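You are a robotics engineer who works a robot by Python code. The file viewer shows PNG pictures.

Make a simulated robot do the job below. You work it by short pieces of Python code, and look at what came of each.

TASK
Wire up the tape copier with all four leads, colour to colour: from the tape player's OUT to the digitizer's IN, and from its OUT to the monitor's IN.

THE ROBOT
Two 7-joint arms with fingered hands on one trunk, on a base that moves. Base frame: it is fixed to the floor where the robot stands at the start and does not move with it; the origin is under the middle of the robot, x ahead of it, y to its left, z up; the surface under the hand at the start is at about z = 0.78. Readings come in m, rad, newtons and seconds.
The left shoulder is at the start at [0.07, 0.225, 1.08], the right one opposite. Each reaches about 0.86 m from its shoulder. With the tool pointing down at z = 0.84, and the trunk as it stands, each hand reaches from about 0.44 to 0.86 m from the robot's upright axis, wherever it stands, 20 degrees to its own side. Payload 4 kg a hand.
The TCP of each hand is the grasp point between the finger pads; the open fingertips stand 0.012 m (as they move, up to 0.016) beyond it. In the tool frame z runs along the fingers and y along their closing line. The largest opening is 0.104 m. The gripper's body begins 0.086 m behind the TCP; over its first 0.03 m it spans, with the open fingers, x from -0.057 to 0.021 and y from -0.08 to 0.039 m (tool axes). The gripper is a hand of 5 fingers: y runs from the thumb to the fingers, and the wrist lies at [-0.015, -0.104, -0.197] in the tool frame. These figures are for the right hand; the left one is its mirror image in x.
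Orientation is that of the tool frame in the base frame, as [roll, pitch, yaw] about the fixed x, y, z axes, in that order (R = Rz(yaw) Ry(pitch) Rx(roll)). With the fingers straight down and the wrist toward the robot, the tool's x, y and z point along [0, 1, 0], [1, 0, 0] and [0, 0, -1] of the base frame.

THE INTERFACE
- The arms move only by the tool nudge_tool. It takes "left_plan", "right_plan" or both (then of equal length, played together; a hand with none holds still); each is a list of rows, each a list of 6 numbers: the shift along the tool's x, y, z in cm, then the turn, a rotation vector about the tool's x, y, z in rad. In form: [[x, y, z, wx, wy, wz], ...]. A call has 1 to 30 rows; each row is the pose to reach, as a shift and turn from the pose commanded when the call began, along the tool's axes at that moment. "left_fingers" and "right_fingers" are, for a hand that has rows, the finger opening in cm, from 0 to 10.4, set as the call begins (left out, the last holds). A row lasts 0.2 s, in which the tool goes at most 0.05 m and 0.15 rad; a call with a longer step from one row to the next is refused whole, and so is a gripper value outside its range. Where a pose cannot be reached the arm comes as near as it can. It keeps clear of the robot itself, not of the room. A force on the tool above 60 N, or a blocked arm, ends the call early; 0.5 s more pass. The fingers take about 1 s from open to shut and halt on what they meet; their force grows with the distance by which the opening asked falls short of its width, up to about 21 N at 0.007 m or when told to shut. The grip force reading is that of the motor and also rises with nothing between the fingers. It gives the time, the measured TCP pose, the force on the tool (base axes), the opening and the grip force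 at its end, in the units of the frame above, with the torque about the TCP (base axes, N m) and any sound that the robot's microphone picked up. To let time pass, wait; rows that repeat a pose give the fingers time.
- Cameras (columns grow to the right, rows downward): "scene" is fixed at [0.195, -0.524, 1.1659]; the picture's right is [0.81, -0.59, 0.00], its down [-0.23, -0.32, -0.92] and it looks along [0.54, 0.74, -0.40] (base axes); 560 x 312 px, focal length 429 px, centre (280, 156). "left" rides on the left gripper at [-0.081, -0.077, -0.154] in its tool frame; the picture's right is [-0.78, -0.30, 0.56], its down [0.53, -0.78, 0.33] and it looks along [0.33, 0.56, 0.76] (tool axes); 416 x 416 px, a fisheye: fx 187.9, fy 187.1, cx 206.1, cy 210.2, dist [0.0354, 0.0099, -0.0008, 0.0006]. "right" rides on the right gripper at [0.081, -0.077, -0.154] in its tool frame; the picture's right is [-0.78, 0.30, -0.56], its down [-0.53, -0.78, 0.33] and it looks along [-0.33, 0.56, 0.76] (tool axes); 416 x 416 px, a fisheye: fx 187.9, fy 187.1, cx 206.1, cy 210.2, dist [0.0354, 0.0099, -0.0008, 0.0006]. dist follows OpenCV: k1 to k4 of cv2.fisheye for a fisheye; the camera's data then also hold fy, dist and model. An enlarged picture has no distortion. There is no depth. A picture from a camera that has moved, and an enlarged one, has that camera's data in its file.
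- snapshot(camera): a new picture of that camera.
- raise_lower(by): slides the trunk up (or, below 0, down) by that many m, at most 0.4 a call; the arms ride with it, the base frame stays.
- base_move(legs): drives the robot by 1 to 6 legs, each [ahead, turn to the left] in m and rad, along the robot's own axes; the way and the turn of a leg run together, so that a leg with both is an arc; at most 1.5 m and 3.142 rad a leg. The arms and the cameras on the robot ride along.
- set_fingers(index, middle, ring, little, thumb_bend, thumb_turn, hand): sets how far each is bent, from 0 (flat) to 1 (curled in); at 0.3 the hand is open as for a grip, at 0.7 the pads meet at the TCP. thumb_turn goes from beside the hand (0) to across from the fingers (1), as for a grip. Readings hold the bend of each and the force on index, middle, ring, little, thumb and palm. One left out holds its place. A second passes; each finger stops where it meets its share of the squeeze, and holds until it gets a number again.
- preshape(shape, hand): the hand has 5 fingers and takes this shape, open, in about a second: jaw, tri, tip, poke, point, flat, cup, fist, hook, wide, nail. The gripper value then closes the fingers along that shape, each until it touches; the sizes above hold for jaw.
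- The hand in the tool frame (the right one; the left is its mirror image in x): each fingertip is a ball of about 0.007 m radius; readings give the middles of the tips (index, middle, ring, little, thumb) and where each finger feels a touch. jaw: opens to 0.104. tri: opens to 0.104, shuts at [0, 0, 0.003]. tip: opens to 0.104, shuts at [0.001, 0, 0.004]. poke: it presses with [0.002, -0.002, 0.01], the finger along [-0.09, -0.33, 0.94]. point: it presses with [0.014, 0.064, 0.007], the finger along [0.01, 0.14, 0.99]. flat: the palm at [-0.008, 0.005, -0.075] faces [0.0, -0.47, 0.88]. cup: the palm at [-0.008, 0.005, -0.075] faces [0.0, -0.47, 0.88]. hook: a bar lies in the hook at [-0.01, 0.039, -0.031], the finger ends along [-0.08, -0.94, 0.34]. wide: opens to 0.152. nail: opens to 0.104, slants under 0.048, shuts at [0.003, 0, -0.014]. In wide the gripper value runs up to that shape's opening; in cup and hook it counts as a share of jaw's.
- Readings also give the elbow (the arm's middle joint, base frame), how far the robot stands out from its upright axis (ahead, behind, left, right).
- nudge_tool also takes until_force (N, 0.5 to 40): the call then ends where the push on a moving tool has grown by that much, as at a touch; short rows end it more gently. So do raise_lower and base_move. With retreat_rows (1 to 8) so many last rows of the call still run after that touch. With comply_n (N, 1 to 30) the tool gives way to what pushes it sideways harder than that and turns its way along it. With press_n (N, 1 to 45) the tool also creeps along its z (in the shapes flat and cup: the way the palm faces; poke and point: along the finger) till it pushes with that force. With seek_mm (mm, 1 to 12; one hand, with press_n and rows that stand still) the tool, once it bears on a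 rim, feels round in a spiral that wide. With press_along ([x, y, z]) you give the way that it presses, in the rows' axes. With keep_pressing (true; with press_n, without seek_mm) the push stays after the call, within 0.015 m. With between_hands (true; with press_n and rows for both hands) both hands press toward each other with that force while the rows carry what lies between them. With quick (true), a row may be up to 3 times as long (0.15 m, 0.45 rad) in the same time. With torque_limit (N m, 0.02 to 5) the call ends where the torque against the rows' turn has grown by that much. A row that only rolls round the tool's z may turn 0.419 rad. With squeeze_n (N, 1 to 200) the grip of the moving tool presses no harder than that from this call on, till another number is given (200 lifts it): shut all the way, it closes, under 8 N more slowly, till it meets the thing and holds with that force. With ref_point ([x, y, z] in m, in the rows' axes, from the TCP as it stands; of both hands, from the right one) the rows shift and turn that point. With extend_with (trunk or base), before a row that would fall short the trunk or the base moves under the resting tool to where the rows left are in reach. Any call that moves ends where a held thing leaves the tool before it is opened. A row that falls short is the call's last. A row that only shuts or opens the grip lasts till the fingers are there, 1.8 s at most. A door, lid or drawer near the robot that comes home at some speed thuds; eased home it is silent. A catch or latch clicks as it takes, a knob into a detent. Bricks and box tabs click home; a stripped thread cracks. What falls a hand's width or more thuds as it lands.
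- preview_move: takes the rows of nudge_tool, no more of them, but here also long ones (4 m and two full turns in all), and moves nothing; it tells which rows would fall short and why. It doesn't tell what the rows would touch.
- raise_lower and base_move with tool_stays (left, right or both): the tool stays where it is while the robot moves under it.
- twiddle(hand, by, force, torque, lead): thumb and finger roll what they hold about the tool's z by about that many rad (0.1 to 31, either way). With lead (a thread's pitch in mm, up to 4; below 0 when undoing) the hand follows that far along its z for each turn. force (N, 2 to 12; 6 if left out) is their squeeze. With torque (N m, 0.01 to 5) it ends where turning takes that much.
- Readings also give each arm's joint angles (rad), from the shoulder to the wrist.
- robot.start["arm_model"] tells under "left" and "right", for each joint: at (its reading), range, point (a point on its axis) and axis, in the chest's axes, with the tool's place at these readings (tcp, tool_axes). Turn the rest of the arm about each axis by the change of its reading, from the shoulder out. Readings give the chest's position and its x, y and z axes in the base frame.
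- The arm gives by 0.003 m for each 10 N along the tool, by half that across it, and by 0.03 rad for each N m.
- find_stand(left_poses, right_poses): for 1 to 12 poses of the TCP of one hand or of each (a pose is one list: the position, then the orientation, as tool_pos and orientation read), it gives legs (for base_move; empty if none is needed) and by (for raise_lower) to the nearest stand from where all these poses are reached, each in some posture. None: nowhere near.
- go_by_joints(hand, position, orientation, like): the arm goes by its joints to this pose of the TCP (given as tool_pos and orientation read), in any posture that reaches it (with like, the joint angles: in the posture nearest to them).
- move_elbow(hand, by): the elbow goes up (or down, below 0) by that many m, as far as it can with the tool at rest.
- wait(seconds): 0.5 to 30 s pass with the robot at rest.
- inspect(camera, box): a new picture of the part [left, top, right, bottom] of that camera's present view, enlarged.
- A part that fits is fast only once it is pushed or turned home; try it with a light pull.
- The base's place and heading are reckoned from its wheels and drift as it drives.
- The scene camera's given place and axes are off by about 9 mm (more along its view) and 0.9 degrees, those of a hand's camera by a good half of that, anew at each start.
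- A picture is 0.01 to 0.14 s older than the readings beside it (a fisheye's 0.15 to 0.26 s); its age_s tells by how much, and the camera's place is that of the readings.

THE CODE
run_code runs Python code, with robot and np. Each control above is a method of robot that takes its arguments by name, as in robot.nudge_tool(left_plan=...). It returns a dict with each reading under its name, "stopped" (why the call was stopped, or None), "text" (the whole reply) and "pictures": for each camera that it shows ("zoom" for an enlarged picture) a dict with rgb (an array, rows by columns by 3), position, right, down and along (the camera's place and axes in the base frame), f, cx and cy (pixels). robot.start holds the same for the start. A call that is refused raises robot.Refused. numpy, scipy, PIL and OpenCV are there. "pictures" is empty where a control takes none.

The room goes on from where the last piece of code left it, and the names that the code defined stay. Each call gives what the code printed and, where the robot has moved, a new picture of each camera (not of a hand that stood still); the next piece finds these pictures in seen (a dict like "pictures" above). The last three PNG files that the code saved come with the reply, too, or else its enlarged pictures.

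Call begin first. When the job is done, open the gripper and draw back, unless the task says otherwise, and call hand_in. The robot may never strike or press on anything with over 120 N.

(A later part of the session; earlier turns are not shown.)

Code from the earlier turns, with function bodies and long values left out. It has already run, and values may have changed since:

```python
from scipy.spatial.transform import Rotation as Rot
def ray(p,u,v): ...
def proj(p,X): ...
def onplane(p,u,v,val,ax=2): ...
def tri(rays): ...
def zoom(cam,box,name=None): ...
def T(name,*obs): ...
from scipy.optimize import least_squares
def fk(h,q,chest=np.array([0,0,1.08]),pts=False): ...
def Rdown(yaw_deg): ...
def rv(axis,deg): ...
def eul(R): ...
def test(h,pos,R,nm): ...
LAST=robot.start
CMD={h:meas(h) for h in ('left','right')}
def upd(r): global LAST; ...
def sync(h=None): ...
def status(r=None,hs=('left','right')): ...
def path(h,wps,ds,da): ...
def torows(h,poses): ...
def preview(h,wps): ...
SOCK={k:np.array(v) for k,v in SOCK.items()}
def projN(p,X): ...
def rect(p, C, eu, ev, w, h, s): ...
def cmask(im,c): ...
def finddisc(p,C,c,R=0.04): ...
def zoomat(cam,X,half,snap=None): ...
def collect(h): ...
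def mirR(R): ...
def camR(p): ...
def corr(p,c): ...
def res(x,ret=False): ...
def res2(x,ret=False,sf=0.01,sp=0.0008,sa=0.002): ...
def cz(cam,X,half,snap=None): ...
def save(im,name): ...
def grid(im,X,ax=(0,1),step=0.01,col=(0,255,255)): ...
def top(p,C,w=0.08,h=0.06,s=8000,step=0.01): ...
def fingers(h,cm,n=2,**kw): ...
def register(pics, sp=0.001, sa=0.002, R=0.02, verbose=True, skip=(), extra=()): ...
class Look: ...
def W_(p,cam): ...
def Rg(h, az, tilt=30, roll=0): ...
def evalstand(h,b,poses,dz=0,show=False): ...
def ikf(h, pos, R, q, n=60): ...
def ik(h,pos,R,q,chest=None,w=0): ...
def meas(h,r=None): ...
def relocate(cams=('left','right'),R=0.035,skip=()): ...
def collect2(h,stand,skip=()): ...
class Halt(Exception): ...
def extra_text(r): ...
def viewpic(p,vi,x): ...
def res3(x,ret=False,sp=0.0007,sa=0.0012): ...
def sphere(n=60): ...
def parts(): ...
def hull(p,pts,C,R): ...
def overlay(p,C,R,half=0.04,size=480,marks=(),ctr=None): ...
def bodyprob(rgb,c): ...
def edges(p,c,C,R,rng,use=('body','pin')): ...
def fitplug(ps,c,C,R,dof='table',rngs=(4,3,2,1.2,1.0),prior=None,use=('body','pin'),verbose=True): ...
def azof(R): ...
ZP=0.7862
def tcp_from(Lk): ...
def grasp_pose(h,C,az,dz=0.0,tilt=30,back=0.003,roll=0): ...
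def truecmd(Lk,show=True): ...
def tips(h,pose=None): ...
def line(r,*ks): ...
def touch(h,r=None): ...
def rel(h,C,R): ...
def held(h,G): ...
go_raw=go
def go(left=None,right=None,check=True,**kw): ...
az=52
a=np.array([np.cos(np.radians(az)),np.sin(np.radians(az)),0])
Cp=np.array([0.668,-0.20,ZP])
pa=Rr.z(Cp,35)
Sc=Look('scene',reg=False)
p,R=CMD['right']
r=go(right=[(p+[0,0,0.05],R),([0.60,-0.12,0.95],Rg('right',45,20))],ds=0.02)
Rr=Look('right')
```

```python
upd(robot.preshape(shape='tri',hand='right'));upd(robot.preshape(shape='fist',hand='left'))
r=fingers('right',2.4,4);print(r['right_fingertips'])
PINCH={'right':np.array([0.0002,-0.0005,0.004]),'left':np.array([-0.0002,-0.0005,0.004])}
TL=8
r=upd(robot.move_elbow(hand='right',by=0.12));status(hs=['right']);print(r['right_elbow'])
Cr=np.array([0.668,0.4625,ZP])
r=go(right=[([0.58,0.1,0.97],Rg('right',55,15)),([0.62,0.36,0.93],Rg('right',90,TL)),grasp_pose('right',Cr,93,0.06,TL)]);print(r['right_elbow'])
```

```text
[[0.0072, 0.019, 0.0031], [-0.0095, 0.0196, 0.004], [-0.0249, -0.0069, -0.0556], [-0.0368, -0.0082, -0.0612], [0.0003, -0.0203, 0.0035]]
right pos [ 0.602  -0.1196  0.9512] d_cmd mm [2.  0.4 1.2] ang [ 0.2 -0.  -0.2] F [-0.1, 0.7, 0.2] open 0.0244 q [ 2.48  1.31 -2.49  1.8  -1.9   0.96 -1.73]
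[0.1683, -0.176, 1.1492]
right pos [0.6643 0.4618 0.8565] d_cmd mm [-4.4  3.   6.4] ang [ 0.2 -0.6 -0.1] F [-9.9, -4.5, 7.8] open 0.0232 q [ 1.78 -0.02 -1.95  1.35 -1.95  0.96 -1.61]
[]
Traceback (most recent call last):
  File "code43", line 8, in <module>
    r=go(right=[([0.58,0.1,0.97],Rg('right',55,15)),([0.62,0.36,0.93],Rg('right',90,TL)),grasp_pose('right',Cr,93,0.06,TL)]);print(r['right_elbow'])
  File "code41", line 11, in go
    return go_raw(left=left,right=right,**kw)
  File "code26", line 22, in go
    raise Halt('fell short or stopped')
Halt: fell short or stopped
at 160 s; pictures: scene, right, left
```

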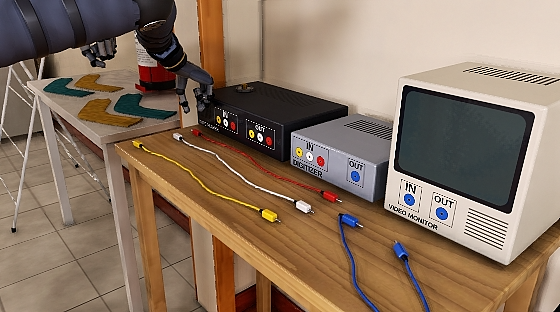

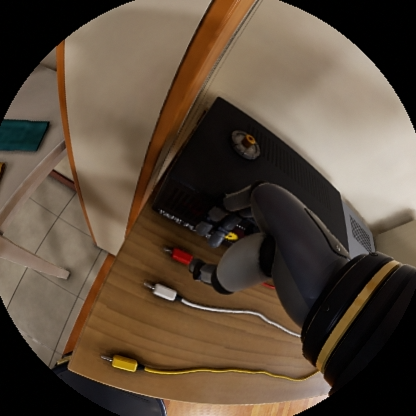

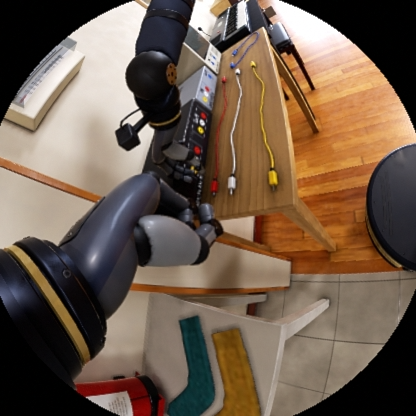

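```python
touch('right');tp=LAST.get('right_touch');print(line(LAST,'touch'))
p,R=CMD['right']
r=go(right=(p+[-0.02,0,0.01],R),ds=0.01,hold=2,tol=0.012);touch('right')
upd(robot.wait(seconds=0.7))
Sc=Look('scene',sp=0.0001,sa=0.0001)
for p_ in Sc.pics:
    for k,X in SOCK.items():
        u=projN(p_,X)
        if 15<u[0]<545 and 15<u[1]<297:
            f=finddisc(p_,X,k[-1],0.02)
            if f is not None: print(k,((f[0]-u)/p_['f']*np.linalg.norm(X-p_['position'])*1000).round(2))
L=Look('left');sync('right');pb=L.z(CMD['right'][0]+[0.01,0,0.02],30)
im,X=rect(pb,CMD['right'][0]+[0.01,0,0.02],[-1,0,0],[0,0,-1],0.16,0.18,4000);save(grid(im,X,(0,2)),'a.png')
```

```text
open 0.0232 grip 0.1 ff [0.0, 11.8, 0.1, 0.1, 0.0, 0.0] F [-9.9, -4.5, 7.8] touch [None, [-0.0103, 0.046, -0.0215], None, None, None] tips [[0.0072, 0.019, 0.0031], [0.0003, -0.0203, 0.0035]]
['right_touch: [-, [-0.0103, 0.046, -0.0215], -, -, -]']
right pos [0.6492 0.4608 0.8632] d_cmd mm [ 4.9 -1.  -3.3] ang [-0.2  0.7  0.1] F [0.6, 0.6, -0.3] open 0.0257 q [ 1.8   0.   -1.94  1.44 -1.96  0.99 -1.57]
open 0.0257 grip 0.1 ff [0.0, 0.0, 0.0, 0.0, 0.1, 0.0] F [0.04, -0.34, -0.02] touch None tips [[0.0072, 0.019, 0.0031], [0.0003, -0.0203, 0.0035]]
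reg ['diR', 'diY', 'doB', 'miB', 'moB', 'tiR', 'tiW', 'tiY', 'toR', 'toW', 'toY'] before 0.29 after 0.13 mm [ 0.2  0.1 -0. ] [-0.   -0.   -0.01]
tiY [-0.09  0.04]
tiW [-0.06 -0.03]
tiR [-0.03 -0.05]
toY [-0.03 -0.01]
toW [-0.06 -0.04]
toR [-0.06 -0.03]
tiY [-0.03  0.04]
tiW [-0.04 -0.04]
tiR [-0.04 -0.07]
toY [-0.05 -0.05]
toW [-0.05 -0.03]
toR [-0.09 -0.07]
diY [-0.06 -0.02]
toR [-0.1  -0.09]
diY [-0.06 -0.01]
diR [-0.02  0.05]
diR [-0.02  0.06]
doB [0.16 0.02]
miB [0.39 0.17]
moB [0.57 0.26]
reg ['diR', 'diY', 'doB', 'miB', 'moB', 'toR', 'toW', 'toY'] before 2.84 after 0.11 mm [ 0.2 -0.5  1.1] [-0.06 -0.13  0.07]
at 162 s; pictures: scene, right, a.png
```

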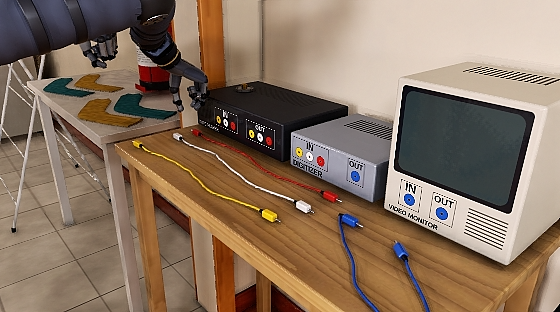

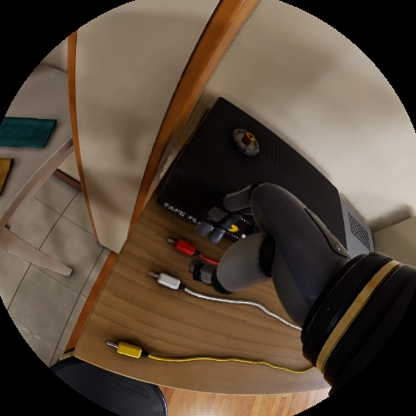

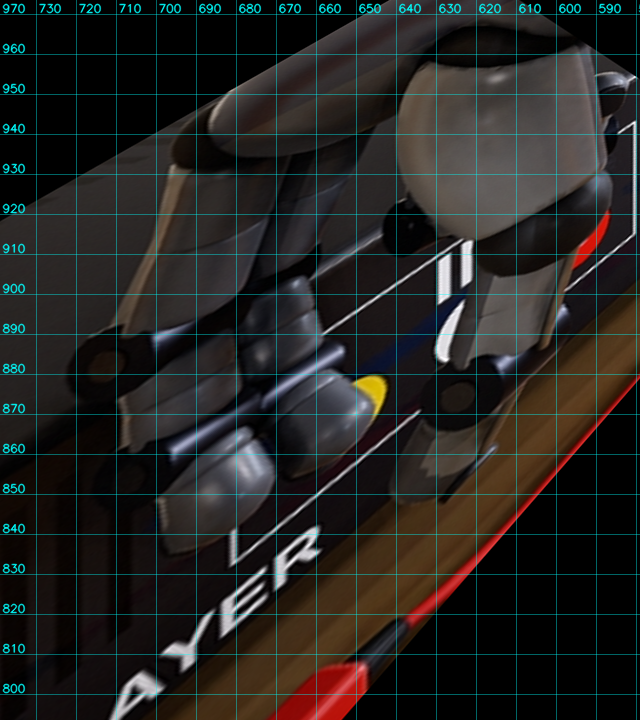

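```python
def onepos(h,c,C,az,others=(),half=28,z=ZP,rngs=(5,4,3,2,1.2,1.0)):
    Lk=Look(h);truecmd(Lk);C=np.array(C,float);C[2]=z;ps=[Lk.z(C,half)]
    for o in others: ps.append(Look(o).z(C,22 if o!='scene' else 47))
    C,R=fitplug(ps,c,C,rv([0,0,1],az),rngs=rngs);tp=tips(h)
    save(np.hstack([overlay(p,C,R,0.04,marks=[(tp[i],0.007) for i in (0,1,4)]) for p in ps]),'a.png')
    return C,R
r=go(right=([0.625,0.462,0.865],Rg('right',94,0)),ds=0.015)
r=fingers('right',10.4,6);print(r['right_fingertips'])
upd(robot.wait(seconds=0.5))
Cr,Rr_=onepos('right','R',[0.668,0.4625,ZP],93,['left'])
```

```text
right pos [0.624  0.4608 0.8631] d_cmd mm [-1.  -1.2 -1.9] ang [-0.1  0.1 -0.1] F [-0.6, 0.0, -0.3] open 0.0256 q [ 1.8  -0.05 -1.9   1.47 -1.97  1.17 -1.6 ]
[[0.0085, 0.0589, 0.0029], [-0.0094, 0.0587, 0.0051], [-0.0249, -0.0069, -0.0556], [-0.0368, -0.0082, -0.0612], [0.0003, -0.0606, 0.0024]]
reg ['tiY'] before 0.06 after 0.00 mm [0.1 0.  0. ] [ 0. -0.  0.]
true-cmd [-0.  -0.7 -2.5] [ 0.04  0.05 -0.21]
reg ['diR', 'diY', 'doB', 'miB', 'moB', 'tiW', 'tiY', 'toR', 'toW', 'toY'] before 2.75 after 0.10 mm [ 0.6 -0.9  0.7] [-0.08 -0.13  0.05]
plug R [0.6688 0.4628 0.7862] az 93.9 el 0.0 roll 0.0 n 210 med 0.17 bias 0.12 inl 0.75
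at 166 s; pictures: scene, right, a.png
```

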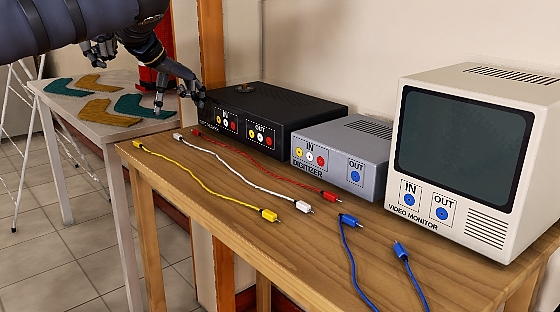

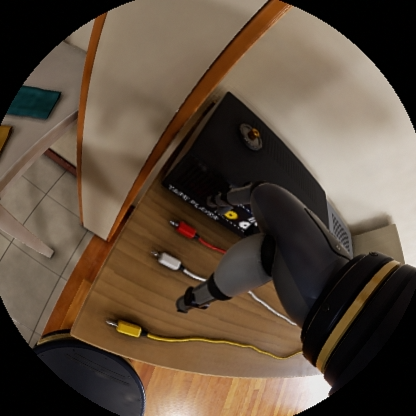

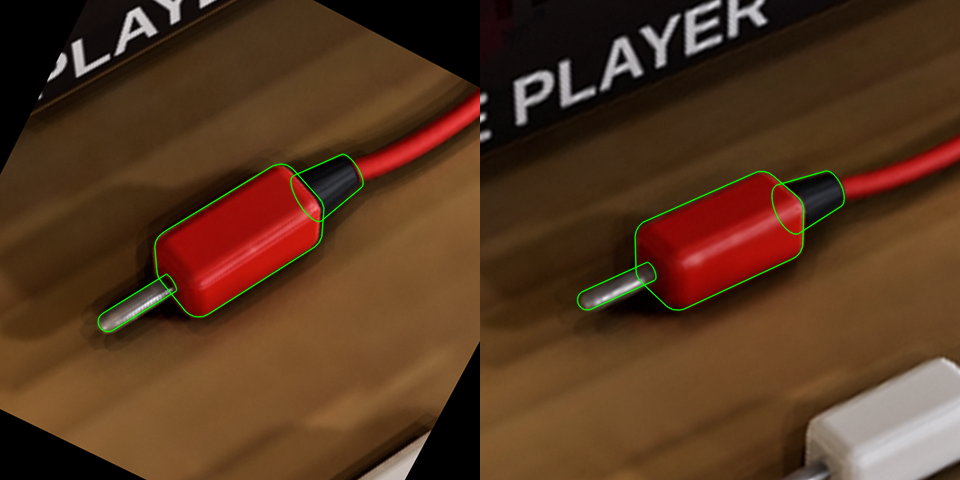

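```python
def azv(az): return np.array([np.cos(np.radians(az)),np.sin(np.radians(az)),0])
n=azv(3.9);P0=Cr-0.0425*n;R=Rg('right',93.9,0)
r=go(right=([P0[0],P0[1],0.82],R),ds=0.005,until_force=4)
truecmd(Look('right'))
r=go(right=([P0[0],P0[1],0.7945],R),ds=0.003,until_force=4,hold=1);touch('right')
P1=P0-0.017*n
r=go(right=([P1[0],P1[1],0.7945],R),ds=0.002,until_force=4,hold=1);touch('right')
P2=P1+0.003*n
r=go(right=[([P2[0],P2[1],0.7945],R),([P2[0],P2[1],0.83],R)],ds=0.01)
upd(robot.wait(seconds=0.5))
Cr,Rr_=onepos('right','R',Cr-0.014*n,93,['left'])
```

```text
right pos [0.6251 0.4584 0.8219] d_cmd mm [-1.3 -1.5  1.9] ang [-0.1  0.1 -0. ] F [-0.1, 0.6, 0.8] open 0.1037 q [ 1.63 -0.03 -1.84  1.45 -2.14  1.21 -1.6 ]
no sockets found
true-cmd [-0.6 -2.4  1.9] [-0.04  0.   -0.1 ]
right pos [0.6263 0.4616 0.7931] d_cmd mm [-0.1  1.7 -1.4] ang [ 0.  -0.   0.2] F [-0.6, 0.1, -0.1] open 0.1037 q [ 1.51 -0.03 -1.76  1.42 -2.26  1.26 -1.66]
open 0.1037 grip 0.1 ff [0.0, 0.0, 0.0, 0.0, 0.0, 0.1] F [-0.6, 0.1, -0.1] touch None tips [[0.0085, 0.0589, 0.0029], [0.0003, -0.0606, 0.0024]]
right pos [0.6105 0.4592 0.7927] d_cmd mm [ 1.   0.5 -1.8] ang [ 0.  -0.   0.3] F [0.5, 0.4, 0.0] open 0.1037 q [ 1.51 -0.01 -1.77  1.49 -2.28  1.29 -1.61]
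open 0.1037 grip 0.0 ff [0.0, 0.1, 0.0, 0.1, 0.0, 0.0] F [0.5, 0.4, 0.0] touch None tips [[0.0085, 0.0589, 0.0029], [0.0003, -0.0606, 0.0024]]
right pos [0.6125 0.4592 0.8291] d_cmd mm [ 0.   0.3 -0.9] ang [ 0.  -0.   0.3] F [0.2, -0.7, 0.8] open 0.1037 q [ 1.57 -0.   -1.72  1.5  -2.22  1.32 -1.64]
no sockets found
true-cmd [ 0.7  1.1 -1.8] [ 0.07 -0.02  0.26]
no sockets found
plug R [0.6539 0.4605 0.7862] az 105.1 el 0.0 roll 0.0 n 129 med 0.35 bias 0.04 inl 0.57
at 175 s; pictures: scene, right, a.png
```

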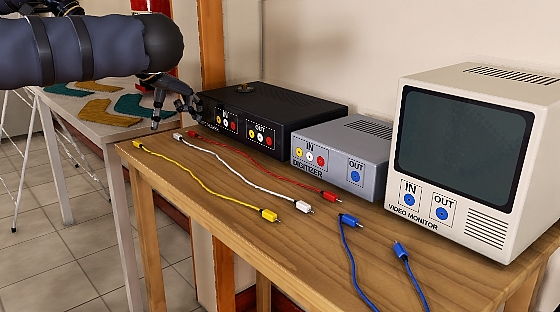

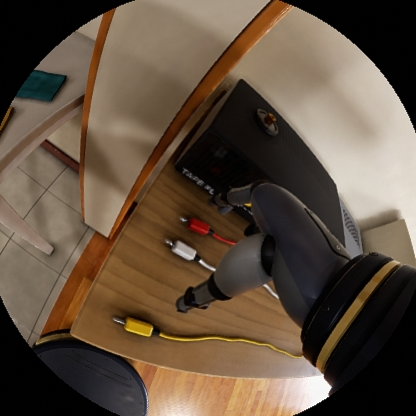

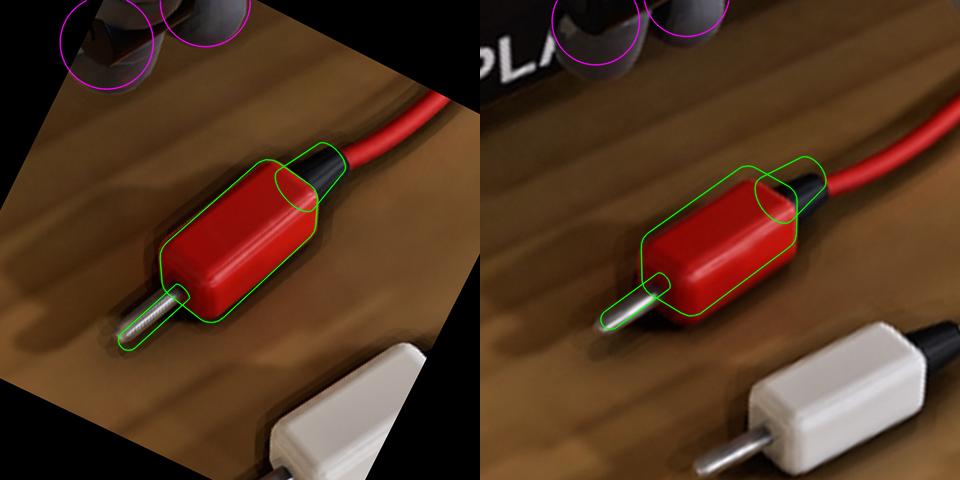

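```python
Cr,Rr_=onepos('right','R',Cr,100)
r=fingers('right',2.2,6)
BACK=0.0035
r=go(right=grasp_pose('right',Cr,azof(Rr_),0.025,TL,BACK),ds=0.004,until_force=4,hold=1);touch('right')
upd(robot.wait(seconds=0.5))
Cr,Rr_=onepos('right','R',Cr,azof(Rr_),['left'][:0])
L=Look('left');pb=L.z(Cr+[0,0,0.02],28);tp=tips('right')
save(overlay(pb,Cr,Rr_,0.06,marks=[(tp[i],0.007) for i in (0,1,4)],ctr=Cr+[0,0,0.025]),'b.png')
```

```text
no sockets found
true-cmd [0. 0. 0.] [0. 0. 0.]
plug R [0.6542 0.4603 0.7862] az 101.1 el 0.0 roll 0.0 n 104 med 0.12 bias 0.02 inl 0.85
right pos [0.6556 0.4583 0.817 ] d_cmd mm [0.2 2.1 1.9] ang [-0.2  0.1  0.2] F [-0.6, -0.3, 0.3] open 0.0202 q [ 1.51  0.08 -1.7   1.4  -2.18  1.06 -1.84]
open 0.0202 grip 0.1 ff [0.0, 0.3, 0.0, 0.1, 0.1, 0.0] F [-0.6, -0.3, 0.3] touch [None, [-0.0088, 0.0539, -0.0317], None, None, None] tips [[0.0084, 0.0183, 0.0037], [-0.0001, -0.0191, 0.0042]]
no sockets found
true-cmd [-0.6  1.5  1. ] [-0.39  0.02  0.19]
plug R [0.6536 0.4606 0.7862] az 101.5 el 0.0 roll 0.0 n 97 med 0.09 bias 0.06 inl 0.75
reg ['diR', 'diY', 'doB', 'miB', 'moB', 'toR', 'toY'] before 2.93 after 0.14 mm [ 1.  -0.9  1.1] [-0.06 -0.11  0.03]
at 181 s; pictures: scene, right, a.png, b.png
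```

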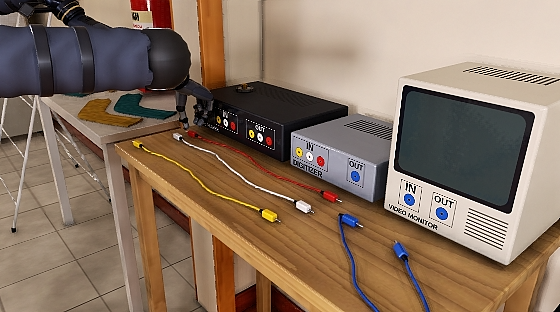

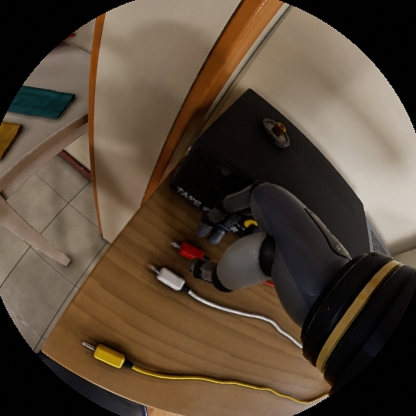

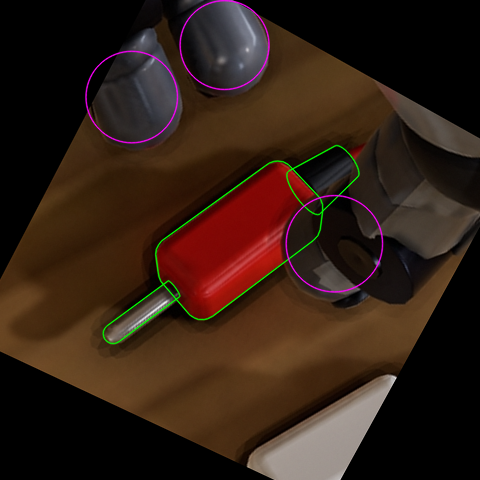

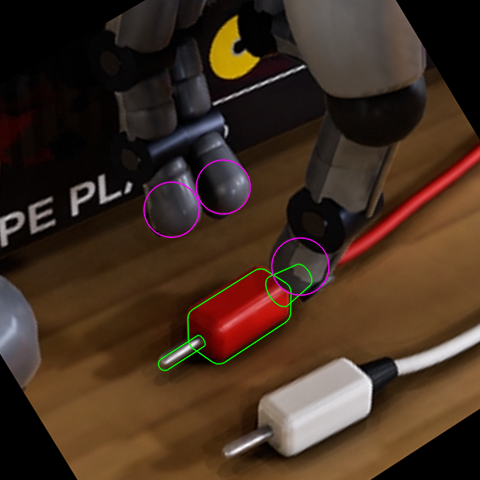

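```python
Cg=Cr-0.0015*azv(8)
r=go(right=grasp_pose('right',Cg,98.5,0.024,TL,BACK),ds=0.004)
r=go(right=grasp_pose('right',Cg,98.5,0.0045,TL,BACK),ds=0.004,until_force=4,hold=2);touch('right')
for dz in (0.0035,0.0025,0.0015):
    if LAST['right_mean force'][2]>1.0: break
    r=go(right=grasp_pose('right',Cg,98.5,dz,TL,BACK),hold=3);touch('right')
r=fingers('right',0,6,squeeze_n=6);touch('right')
r=fingers('right',0,5,squeeze_n=200);touch('right');print(r['right_fingertips'])
Rr=Look('right');truecmd(Rr);pa=Rr.z(Cr,30);tp=tips('right')
L=Look('left');pb=L.z(Cr+[0,0,0.005],22)
C2,R2=fitplug([pa,pb],'R',Cr,Rr_,dof='6',prior=(0.002,0.1))
save(np.hstack([overlay(p,C2,R2,0.035,marks=[(tp[i],0.007) for i in (0,1,4)]) for p in (pa,pb)]),'a.png')
```

```text
right pos [0.6543 0.4543 0.8135] d_cmd mm [ 1.  -1.9 -0.6] ang [ 0.6 -0.2 -0.2] F [-0.2, -0.4, -0.1] open 0.0202 q [ 1.5   0.08 -1.7   1.42 -2.22  1.08 -1.77]
right pos [0.655  0.4547 0.7939] d_cmd mm [ 1.7 -1.5 -0.7] ang [ 0.5 -0.2 -0.2] F [-0.2, -0.3, -0.6] open 0.0202 q [ 1.47  0.08 -1.72  1.4  -2.26  1.05 -1.75]
open 0.0202 grip 0.0 ff [0.0, 0.1, 0.0, 0.1, 0.1, 0.0] F [0.72, -0.14, 0.0] touch None tips [[0.0084, 0.0183, 0.0037], [-0.0001, -0.0191, 0.0042]]
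right pos [0.6551 0.455  0.7937] d_cmd mm [ 1.8 -1.2  0.1] ang [ 0.6 -0.2 -0.2] F [-0.1, -0.1, 0.6] open 0.0202 q [ 1.47  0.08 -1.72  1.4  -2.26  1.05 -1.75]
open 0.0202 grip 0.0 ff [0.1, 0.1, 0.0, 0.0, 0.0, 0.0] F [-0.15, -0.2, -0.02] touch None tips [[0.0084, 0.0183, 0.0037], [-0.0001, -0.0191, 0.0042]]
right pos [0.6551 0.4551 0.7936] d_cmd mm [ 1.8 -1.1  1. ] ang [ 0.6 -0.3 -0.3] F [0.5, 0.1, 2.1] open 0.0232 q [ 1.47  0.08 -1.72  1.4  -2.26  1.05 -1.75]
open 0.0232 grip 0.0 ff [0.0, 2.3, 0.0, 0.0, 0.0, 0.1] F [-0.03, 0.08, 1.84] touch [None, [-0.0124, 0.0149, 0.0113], None, None, None] tips [[0.0084, 0.0183, 0.0037], [0.0001, -0.0197, 0.0025]]
open 0.0099 grip 5.8 ff [3.2, 5.0, 0.0, 0.0, 5.5, 0.0] F [0.92, -0.29, 2.6] touch [[0.0076, 0.0051, 0.004], [-0.0115, 0.0068, 0.0083], None, None, [0.0007, -0.0079, 0.003]] tips [[0.0086, 0.0102, 0.0036], [0.0001, -0.0141, 0.0029]]
open 0.0088 grip 21.1 ff [9.8, 9.9, 0.0, 0.1, 18.7, 0.0] F [0.55, -0.24, 1.84] touch [[0.0087, 0.0051, 0.004], [-0.0094, 0.0064, 0.0044], None, None, [0.0005, -0.0075, 0.0019]] tips [[0.0087, 0.0097, 0.0043], [0.0004, -0.0115, 0.0013]]
[[0.0087, 0.0097, 0.0043], [-0.0083, 0.0097, 0.0025], [-0.0252, -0.0053, -0.0649], [-0.0371, -0.0059, -0.0699], [0.0004, -0.0115, 0.0013]]
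no sockets found
true-cmd [-0.2 -1.6 -0.3] [ 0.59 -0.26 -0.07]
no sockets found
plug R [0.6513 0.4587 0.7838] az 97.5 el -1.0 roll -0.2 n 165 med 0.20 bias 0.12 inl 0.73
at 188 s; pictures: scene, right, a.png
```

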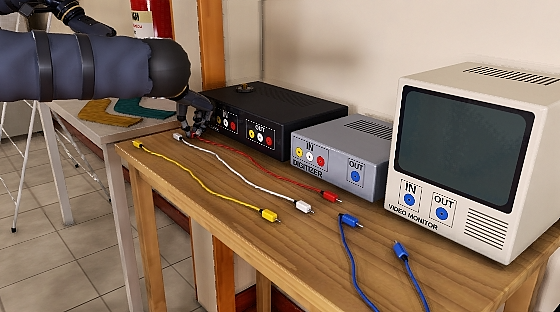

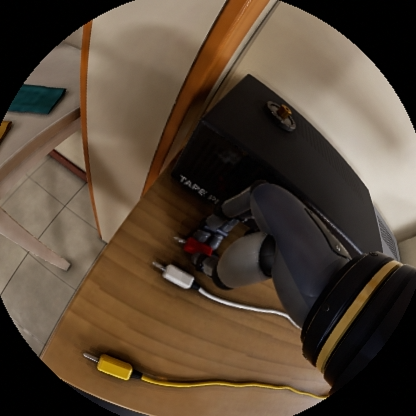

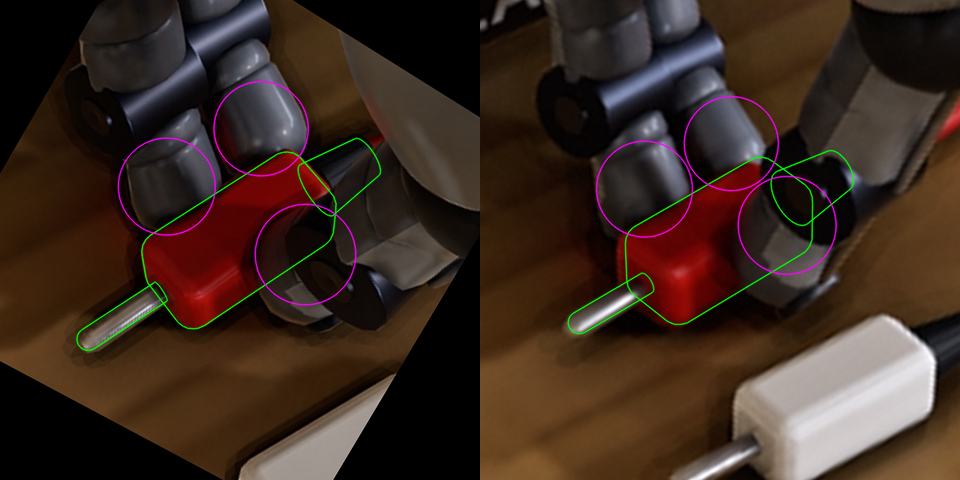

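```python
G=rel('right',C2,R2);print(G[0])
p,R=CMD['right']
r=go(right=(p+[-0.004,0,0.015],R),ds=0.004,hold=1);touch('right')
AZ={'t':4.15,'d':3.3,'m':3.3}
r=go(right=[(p+[-0.03,-0.02,0.07],R),([0.57,0.32,0.90],Rg('right',50,TL)),([0.58,0.21,0.87],Rg('right',4.15,TL)),([0.61,0.21,0.832],Rg('right',4.15,TL))],ds=0.02,da=0.08);touch('right');print(r['right_elbow'])
```

```text
[ 0.0029 -0.0012  0.0091]
right pos [0.6496 0.4554 0.8073] d_cmd mm [ 0.5  0.7 -0. ] ang [ 0.   0.  -0.1] F [-0.5, -0.5, 0.6] open 0.0088 q [ 1.49  0.08 -1.71  1.43 -2.24  1.08 -1.75]
open 0.0088 grip 20.9 ff [9.9, 8.5, 0.1, 0.0, 18.5, 0.1] F [-0.5, -0.5, 0.6] touch [[0.0085, 0.0054, 0.0045], [-0.0076, 0.0061, 0.0028], None, None, [0.0001, -0.0078, 0.0018]] tips [[0.0087, 0.0097, 0.0043], [0.0004, -0.0115, 0.0013]]
right pos [0.6098 0.21   0.8334] d_cmd mm [-0.2  0.   1.4] ang [-0.2  0.1  0. ] F [0.5, 0.4, -0.3] open 0.0089 q [ 1.81  0.23 -2.06  1.58 -1.7   1.69 -0.37]
open 0.0089 grip 14.8 ff [6.6, 6.8, 0.0, 0.0, 13.3, 0.0] F [0.5, 0.4, -0.3] touch [[0.0091, 0.0051, 0.0044], [-0.009, 0.0055, 0.0027], None, None, [0.0004, -0.0076, 0.0026]] tips [[0.0092, 0.0096, 0.0037], [-0.0014, -0.0126, 0.0015]]
[0.4277, 0.0664, 1.1528]
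at 196 s; pictures: scene, right
```

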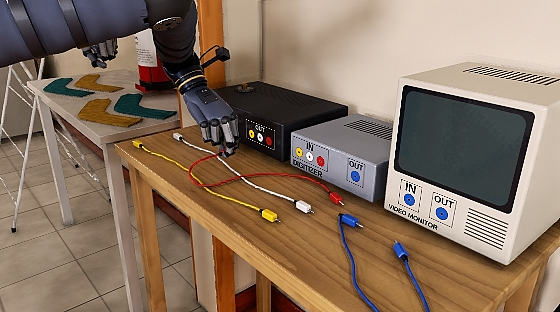

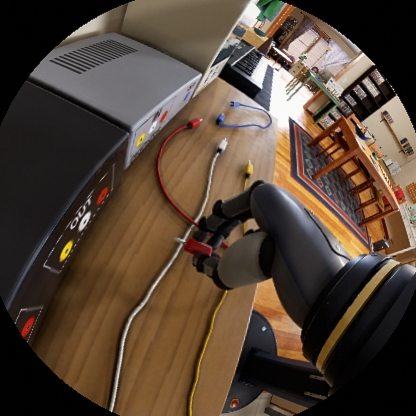

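```python
Sc0=Look('scene',sp=0.002,sa=0.002)
SCc=Sc0.c.copy()
def sceneLook():
    s=Look('scene',reg=False);s.c=SCc;s.full=corr(s.full0,s.c);return s
upd(robot.wait(seconds=0.5))
Rr=Look('right');truecmd(Rr);C,R_=held('right',G);pa=Rr.z(C,30)
L=Look('left');pb=L.z(C,20);print(L.full['position']);pc=sceneLook().z(C,47)
C3,R3=fitplug([pa,pb,pc],'R',C,R_,dof='6',prior=(0.003,0.1))
print(rel('right',C3,R3)[0])
save(np.hstack([overlay(p,C3,R3,0.035,size=420) for p in (pa,pb,pc)]),'a.png')
```

```text
reg ['diR', 'diY', 'doB', 'miB', 'moB', 'toR', 'toW', 'toY'] before 0.28 after 0.04 mm [ 1.8  0.8 -1. ] [ 0.02 -0.    0.04]
reg ['diR', 'diW', 'diY', 'tiR', 'toR', 'toW', 'toY'] before 0.77 after 0.04 mm [-0.2  0.3  0.1] [0.06 0.02 0.12]
true-cmd [1.1 0.9 1.4] [-0.16  0.16  0.04]
reg ['diR', 'diY', 'tiR', 'tiW', 'tiY', 'toR', 'toW', 'toY'] before 2.31 after 0.07 mm [ 1.  -0.8  0.5] [-0.12 -0.1   0.05]
[0.3707 0.6447 1.0767]
plug R [0.6152 0.2133 0.8264] az 6.6 el -0.4 roll 5.1 n 169 med 0.19 bias 0.11 inl 0.83
[ 0.0033 -0.0022  0.0074]
at 196 s; pictures: scene, a.png
```

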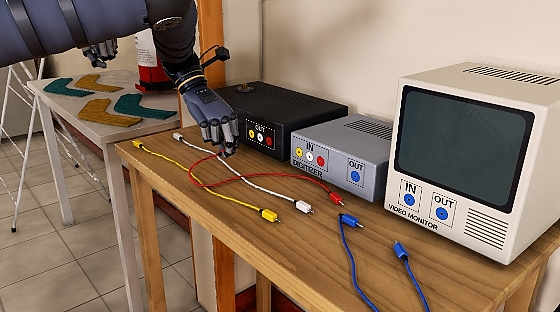

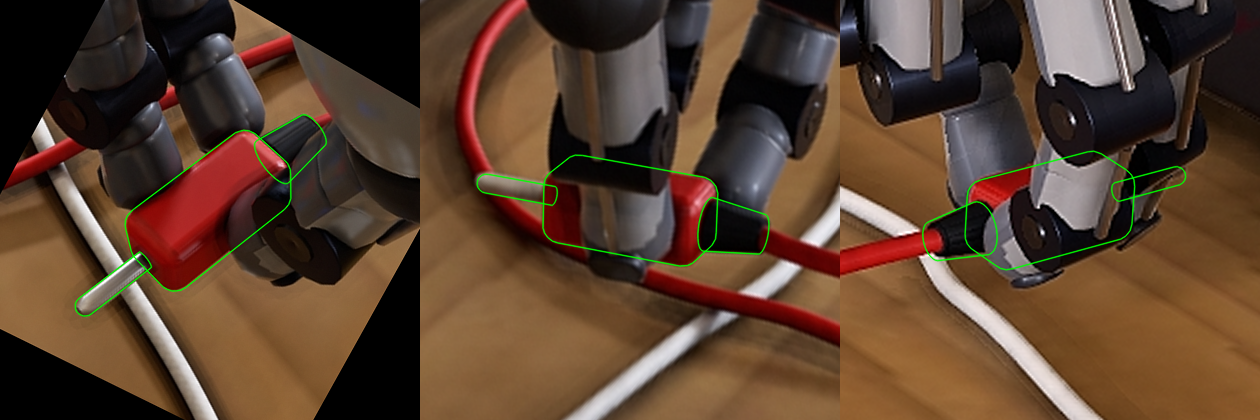

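```python
TIP=np.array([0.028,0,0])
def align(R,ax):
    w=np.cross(R[:,0],ax);s=np.linalg.norm(w)
    return Rot.from_rotvec(w/max(s,1e-12)*np.arctan2(s,R[:,0]@ax)).as_matrix()@R
def plugto(h,G,sock,d,lat=(0,0)):
    ax=azv(AZ[sock[0]]);side=np.array([-ax[1],ax[0],0]);C,R=held(h,G);Rd=align(R,ax)
    Cd=SOCK[sock]+ax*d+side*lat[0]+[0,0,lat[1]]-Rd@TIP;Rt=Rd@G[1].T
    return Cd-Rt@G[0],Rt
def offs(C,R,sock):
    ax=azv(AZ[sock[0]]);side=np.array([-ax[1],ax[0],0]);t=C+R@TIP-SOCK[sock]
    print('tip: depth %.1f left %.1f up %.1f mm; yaw %.1f pitch %.1f'%(t@ax*1000,t@side*1000,t[2]*1000,azof(R)-AZ[sock[0]],np.degrees(np.arcsin(R[2,0]))))
    return np.array([t@ax,t@side,t[2]])
USED=[]
def measure(h,sock,obs=None,prior=(0.002,0.05),rngs=(3,2,1.2,1.0,1.0),name='a.png',half=0.035,skip=None):
    global G
    o=obs or ('left' if h=='right' else 'right');skip=tuple(USED)+tuple(skip or ())
    A=Look(h,skip=skip);truecmd(A);C,R=held(h,G);pa=A.z(C,30)
    B=Look(o,skip=skip) if o!='scene' else sceneLook();pb=B.z(C+R@TIP*0.4,20 if o!='scene' else 47)
    C,R=fitplug([pa,pb],sock[-1],C,R,dof='6',prior=prior,rngs=rngs);G=rel(h,C,R);print('G',G[0]);e=offs(C,R,sock)
    ax=azv(AZ[sock[0]]);mk=[SOCK[sock],SOCK[sock]+ax*e[0]]
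    save(np.hstack([overlay(p,C,R,half,marks=mk,ctr=C+R@TIP*0.6) for p in (pa,pb)]),name)
    measure.pics=(pa,pb);return e
G=rel('right',C3,R3)
LOBS_far=CMD['left'];LOBS=(CMD['left'][0]+[0.07,-0.05,-0.07],CMD['left'][1])
r=go(left=LOBS,right=plugto('right',G,'toR',-0.012),ds=0.012,hold=1);touch('right')
upd(robot.wait(seconds=0.6))
e=measure('right','toR')
```

```text
left pos [0.5747 0.5736 0.8745] d_cmd mm [-0.6  0.2 -0.2] ang [-0.1 -0.1  0. ] F [1.1, 0.5, 1.0] open 0.0001 q [ 1.15  1.27 -1.15  2.09  1.44 -0.89 -0.18]
right pos [0.6822 0.2122 0.831 ] d_cmd mm [-1.3 -1.3  0.6] ang [-0.2 -0.3 -0.2] F [-0.3, -0.5, -0.1] open 0.0086 q [ 1.74  0.11 -2.06  1.21 -1.72  1.66 -0.56]
open 0.0086 grip 14.8 ff [6.9, 6.4, 0.0, 0.0, 13.4, 0.0] F [-0.3, -0.5, -0.1] touch [[0.0084, 0.0056, 0.0038], [-0.0088, 0.0057, 0.0026], None, None, [-0.0002, -0.0079, 0.0028]] tips [[0.0089, 0.0098, 0.0038], [-0.0002, -0.0138, 0.0027]]
true-cmd [-2.3 -1.2  2.5] [-0.21 -0.16 -0.13]
reg ['moB', 'tiR', 'tiW', 'tiY', 'toR', 'toW', 'toY'] before 0.77 after 0.15 mm [-0.3 -1.2 -0.5] [-0.02  0.04  0.03]
plug R [0.6856 0.2141 0.8249] az 1.3 el -0.9 roll 3.5 n 149 med 0.14 bias 0.10 inl 0.86
G [ 0.0033 -0.0017  0.0085]
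tip: depth -14.3 left -2.9 up 1.1 mm; yaw -2.8 pitch -0.9
at 200 s; pictures: scene, right, left, a.png
```

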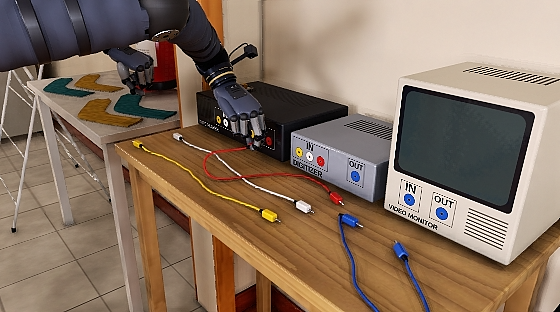

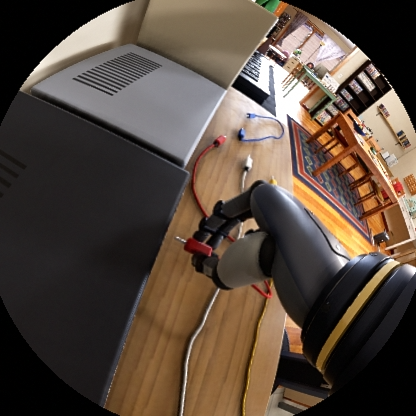

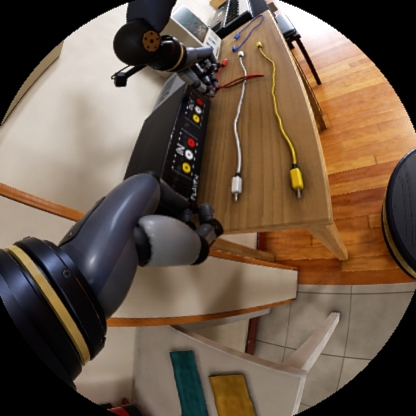

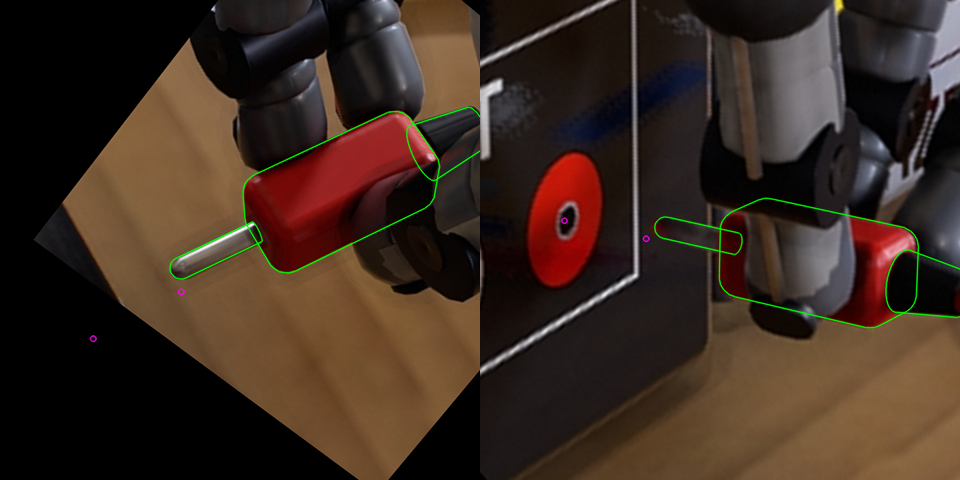

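```python
r=go(right=plugto('right',G,'toR',-0.010),ds=0.003)
r=go(right=plugto('right',G,'toR',-0.003),ds=0.002,until_force=4,hold=2);touch('right')
upd(robot.wait(seconds=0.6))
e=measure('right','toR',half=0.025)
pb=measure.pics[1];save(overlay(pb,SOCK['toR'],None,0.015,size=600),'b.png')
```

```text
right pos [0.6863 0.2167 0.8292] d_cmd mm [ 1.1  2.7 -2.1] ang [ 0.1 -0.  -0.1] F [0.1, -0.5, 0.4] open 0.0087 q [ 1.74  0.12 -2.07  1.22 -1.74  1.63 -0.58]
right pos [0.6942 0.2162 0.8276] d_cmd mm [ 2.   1.7 -3.7] ang [ 0.1 -0.  -0.2] F [0.2, 0.0, 0.4] open 0.0087 q [ 1.74  0.1  -2.07  1.18 -1.74  1.62 -0.6 ]
open 0.0087 grip 14.7 ff [6.9, 6.3, 0.0, 0.1, 13.4, 0.0] F [0.07, -0.3, 0.2] touch [[0.008, 0.0053, 0.0032], [-0.0092, 0.0055, 0.0028], None, None, [0.0007, -0.0078, 0.0025]] tips [[0.0089, 0.0098, 0.0038], [-0.0002, -0.0138, 0.0027]]
true-cmd [ 0.6 -0.3 -2.3] [ 0.11  0.08 -0.27]
reg ['miB', 'moB', 'tiR', 'tiW', 'tiY', 'toR', 'toW', 'toY'] before 0.79 after 0.15 mm [ 0.2 -1.2 -0.8] [-0.03  0.05  0.  ]
plug R [0.6973 0.2162 0.8213] az 3.4 el -1.2 roll 3.3 n 104 med 0.12 bias 0.09 inl 0.85
G [ 0.0034 -0.0017  0.0083]
tip: depth -2.4 left -0.7 up -2.8 mm; yaw -0.7 pitch -1.2
at 202 s; pictures: scene, right, a.png, b.png
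```

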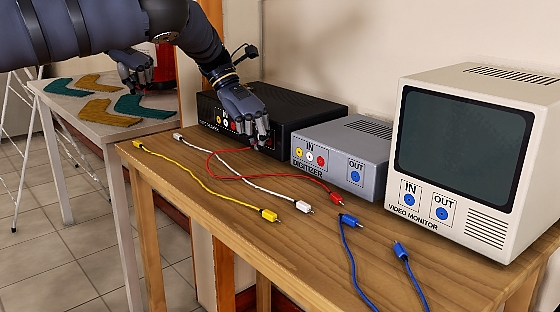

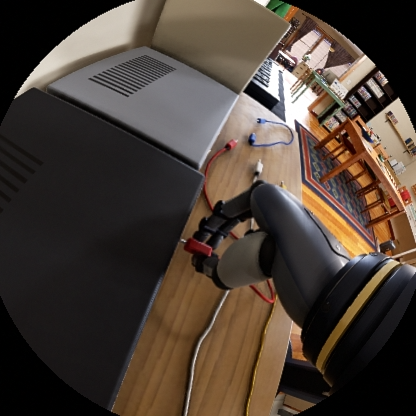

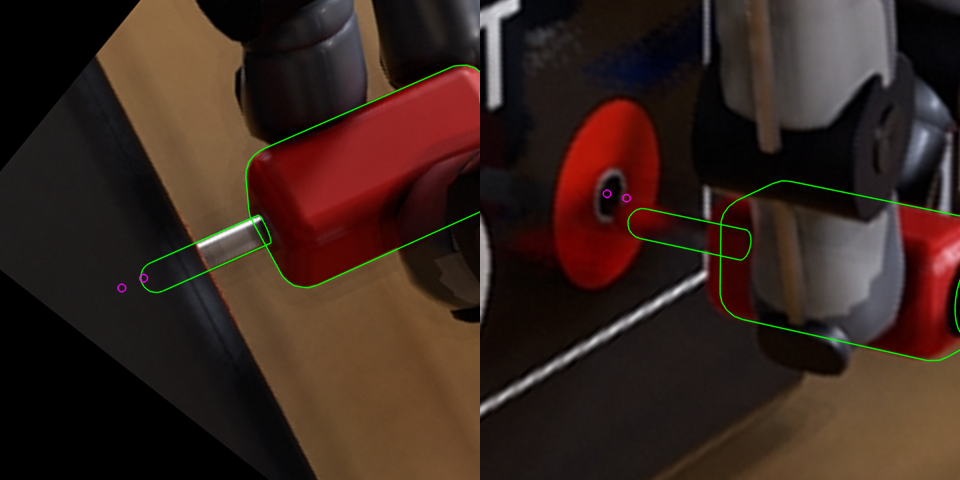

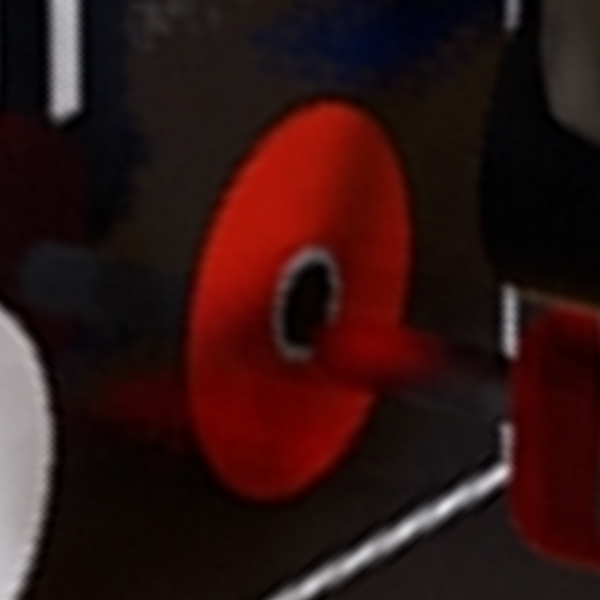

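```python
def fit2(pa,pb,c,C,R,sig=0.0007,rngs=(2.5,1.8,1.2,1.0,0.8),pinb=False,pr=(0.0012,0.04)):
    # plug pose (world) + shift of the carrying hand's camera
    C0,R0=C.copy(),R.copy();sh=np.zeros(3)
    for rng in rngs:
        qa=dict(pa);qa['position']=pa['position']+sh
        E=[]
        for i,(p,use) in enumerate(((qa,('body','pin')),(pb,('body','pin') if pinb else ('body',)))):
            es=edges(p,c,C,R,rng,use)
            if len(es)>3: E.append((i,p,np.array([e[0] for e in es]),np.array([e[1] for e in es]),np.array([e[2] for e in es]),es[0][3]))
        def rs(x):
            Cn=C+x[:3];Rn=Rot.from_rotvec(x[3:6]).as_matrix()@R
            o=[((projN(p,Cn-(x[6:] if i==0 else 0)+X@Rn.T)-U)*N).sum(1)/mm for i,p,X,U,N,mm in E]
            k=0.6
            return np.concatenate([np.sign(v)*np.sqrt(np.log1p((v/0.3)**2))*0.3 for v in o]+[k*(sh+x[6:])/sig,k*(Cn-sh-x[6:]-C0)/pr[0],k*Rot.from_matrix(R0.T@Rn).as_rotvec()/pr[1]]) if rng<1.5 else np.concatenate([np.sign(v)*np.sqrt(np.log1p((v/0.8)**2))*0.8 for v in o]+[k*(sh+x[6:])/sig,k*(Cn-sh-x[6:]-C0)/pr[0],k*Rot.from_matrix(R0.T@Rn).as_rotvec()/pr[1]])
        s=least_squares(rs,np.zeros(9),x_scale=[.001]*3+[.03]*3+[.001]*3)
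        C=C+s.x[:3];R=Rot.from_rotvec(s.x[3:6]).as_matrix()@R;sh=sh+s.x[6:]
    print('n',[len(e[2]) for e in E],'shift',(sh*1000).round(1))
    return C,R,sh
def measure(h,sock,obs=None,name='a.png',half=0.028,skip=None,pr=(0.0012,0.04),pinb=False):
    global G
    o=obs or ('left' if h=='right' else 'right');skip=tuple(USED)+tuple(skip or ())
    A=Look(h,skip=skip,verbose=False);p1,R1=tcp_from(A);p2,R2=meas(h)
    if not A.c.any():   # average the two noisy readings
        sh0=(p2-p1)*0.4
    else: sh0=np.zeros(3)
    old=CMD[h];CMD[h]=(p1+sh0,R1);C,R=held(h,G);pa=A.z(C,30);pa['position']=pa['position']+sh0
    B=Look(o,skip=skip,verbose=False) if o!='scene' else sceneLook();pb=B.z(C+R@TIP*0.4,20 if o!='scene' else 47)
    if not B.c.any(): print('observer not registered')
    C,R,sh=fit2(pa,pb,sock[-1],C,R,pr=pr,pinb=pinb);pa['position']=pa['position']+sh;CMD[h]=(CMD[h][0]+sh,R1)
    print('true-cmd',((CMD[h][0]-old[0])*1000).round(1));G=rel(h,C,R);print('G',G[0]);e=offs(C,R,sock)
    ax=azv(AZ[sock[0]]);mk=[SOCK[sock],SOCK[sock]+ax*e[0]]
    save(np.hstack([overlay(p,C,R,half,marks=mk,ctr=C+R@TIP*0.5) for p in (pa,pb)]),name)
    measure.pics=(pa,pb);measure.CR=(C,R);return e
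e=measure('right','toR',name='b.png')
r=go(right=[plugto('right',G,'toR',-0.009),plugto('right',G,'toR',-0.003)],ds=0.002,hold=2)
upd(robot.wait(seconds=0.6))
e=measure('right','toR')
```

```text
n [71, 43] shift [ 0.1 -0.   0.5]
true-cmd [ 0.8  0.7 -0.1]
G [ 0.0036 -0.0019  0.0078]
tip: depth -1.5 left 0.3 up -2.1 mm; yaw -0.5 pitch -0.8
right pos [0.6928 0.2161 0.8298] d_cmd mm [ 0.8  1.9 -0.7] ang [0.  0.1 0.1] F [-0.1, 0.1, -0.4] open 0.0076 q [ 1.74  0.11 -2.07  1.21 -1.75  1.61 -0.58]
n [79, 44] shift [0.1 0.1 0.1]
true-cmd [-0.1  0.9 -0.5]
G [ 0.0035 -0.002   0.008 ]
tip: depth -3.1 left 1.2 up -0.6 mm; yaw 0.3 pitch 0.0
at 205 s; pictures: scene, b.png, a.png
```

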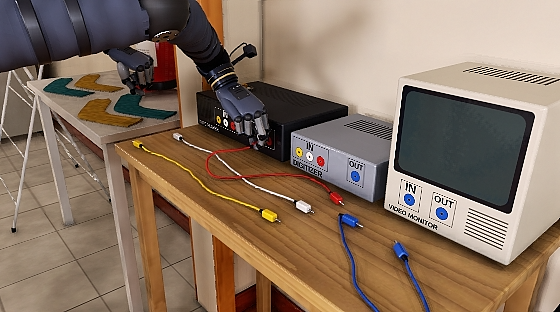

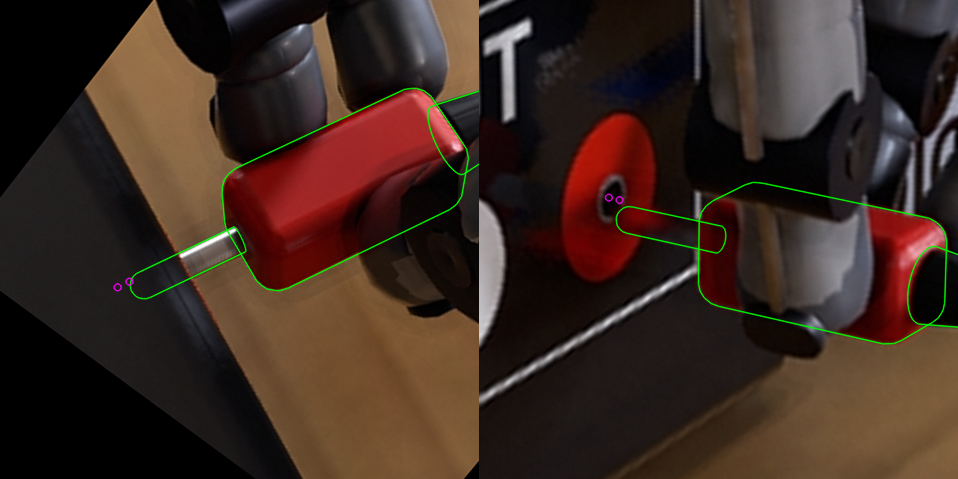

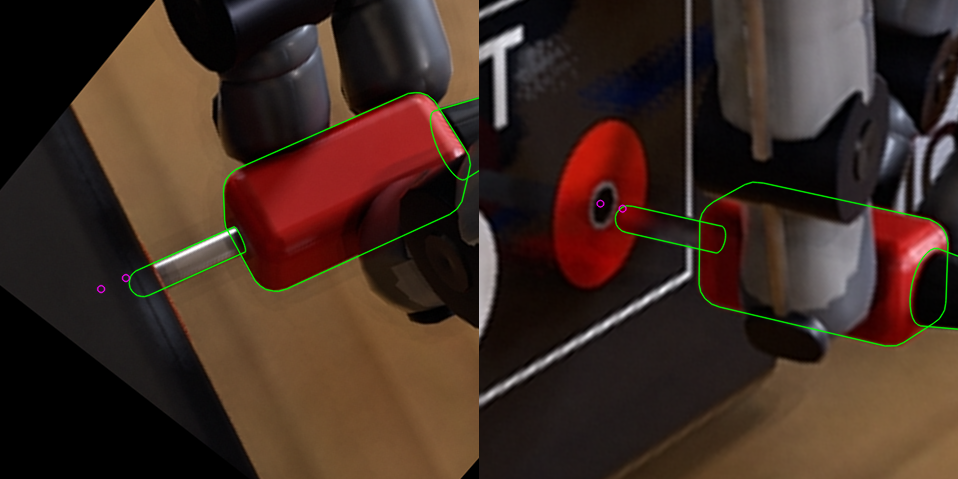

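```python
def soft(h,pose,f,ds=0.0007,**kw):
    # guarded straight move; on a stop, keep the command where the tool got to
    old=CMD[h];m0=meas(h)[0]
    r=go(**{h:pose},ds=ds,until_force=f,ok_stop=True,check=False,**kw);touch(h);return r
r=go(right=plugto('right',G,'toR',-0.002,(0.0002,0)),ds=0.001,quiet=True)
r=soft('right',plugto('right',G,'toR',0.005,(0.0002,0)),4)
upd(robot.wait(seconds=0.6));touch('right')
e=measure('right','toR',skip=['toR'])
```

```text
right pos [0.7002 0.2141 0.8298] d_cmd mm [ 0.1 -0.9 -0.9] ang [0.  0.1 0.2] F [-2.2, -1.0, -1.2] open 0.0086 q [ 1.74  0.1  -2.07  1.17 -1.75  1.61 -0.61]
open 0.0086 grip 21.1 ff [9.4, 8.9, 0.0, 0.0, 17.3, 0.0] F [-2.2, -1.0, -1.2] touch [[0.0088, 0.0051, 0.004], [-0.0091, 0.0059, 0.0035], None, None, [0.0002, -0.0083, 0.0026]] tips [[0.0088, 0.0087, 0.0036], [-0.0007, -0.0114, 0.0019]]
open 0.0081 grip 21.2 ff [10.5, 9.8, 0.1, 0.0, 19.3, 0.0] F [-2.89, -1.5, -0.65] touch [[0.0092, 0.004, 0.0042], [-0.0074, 0.0057, 0.0027], None, None, [-0.0006, -0.0074, 0.002]] tips [[0.0088, 0.0087, 0.0036], [-0.0007, -0.0114, 0.0019]]
n [41, 44] shift [-0.3 -0.5  0.6]
true-cmd [-0.2 -1.5 -0.2]
G [ 0.0034 -0.0018  0.0073]
tip: depth 4.5 left -1.1 up -0.5 mm; yaw 0.9 pitch -1.9
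at 208 s; pictures: scene, right, a.png
```

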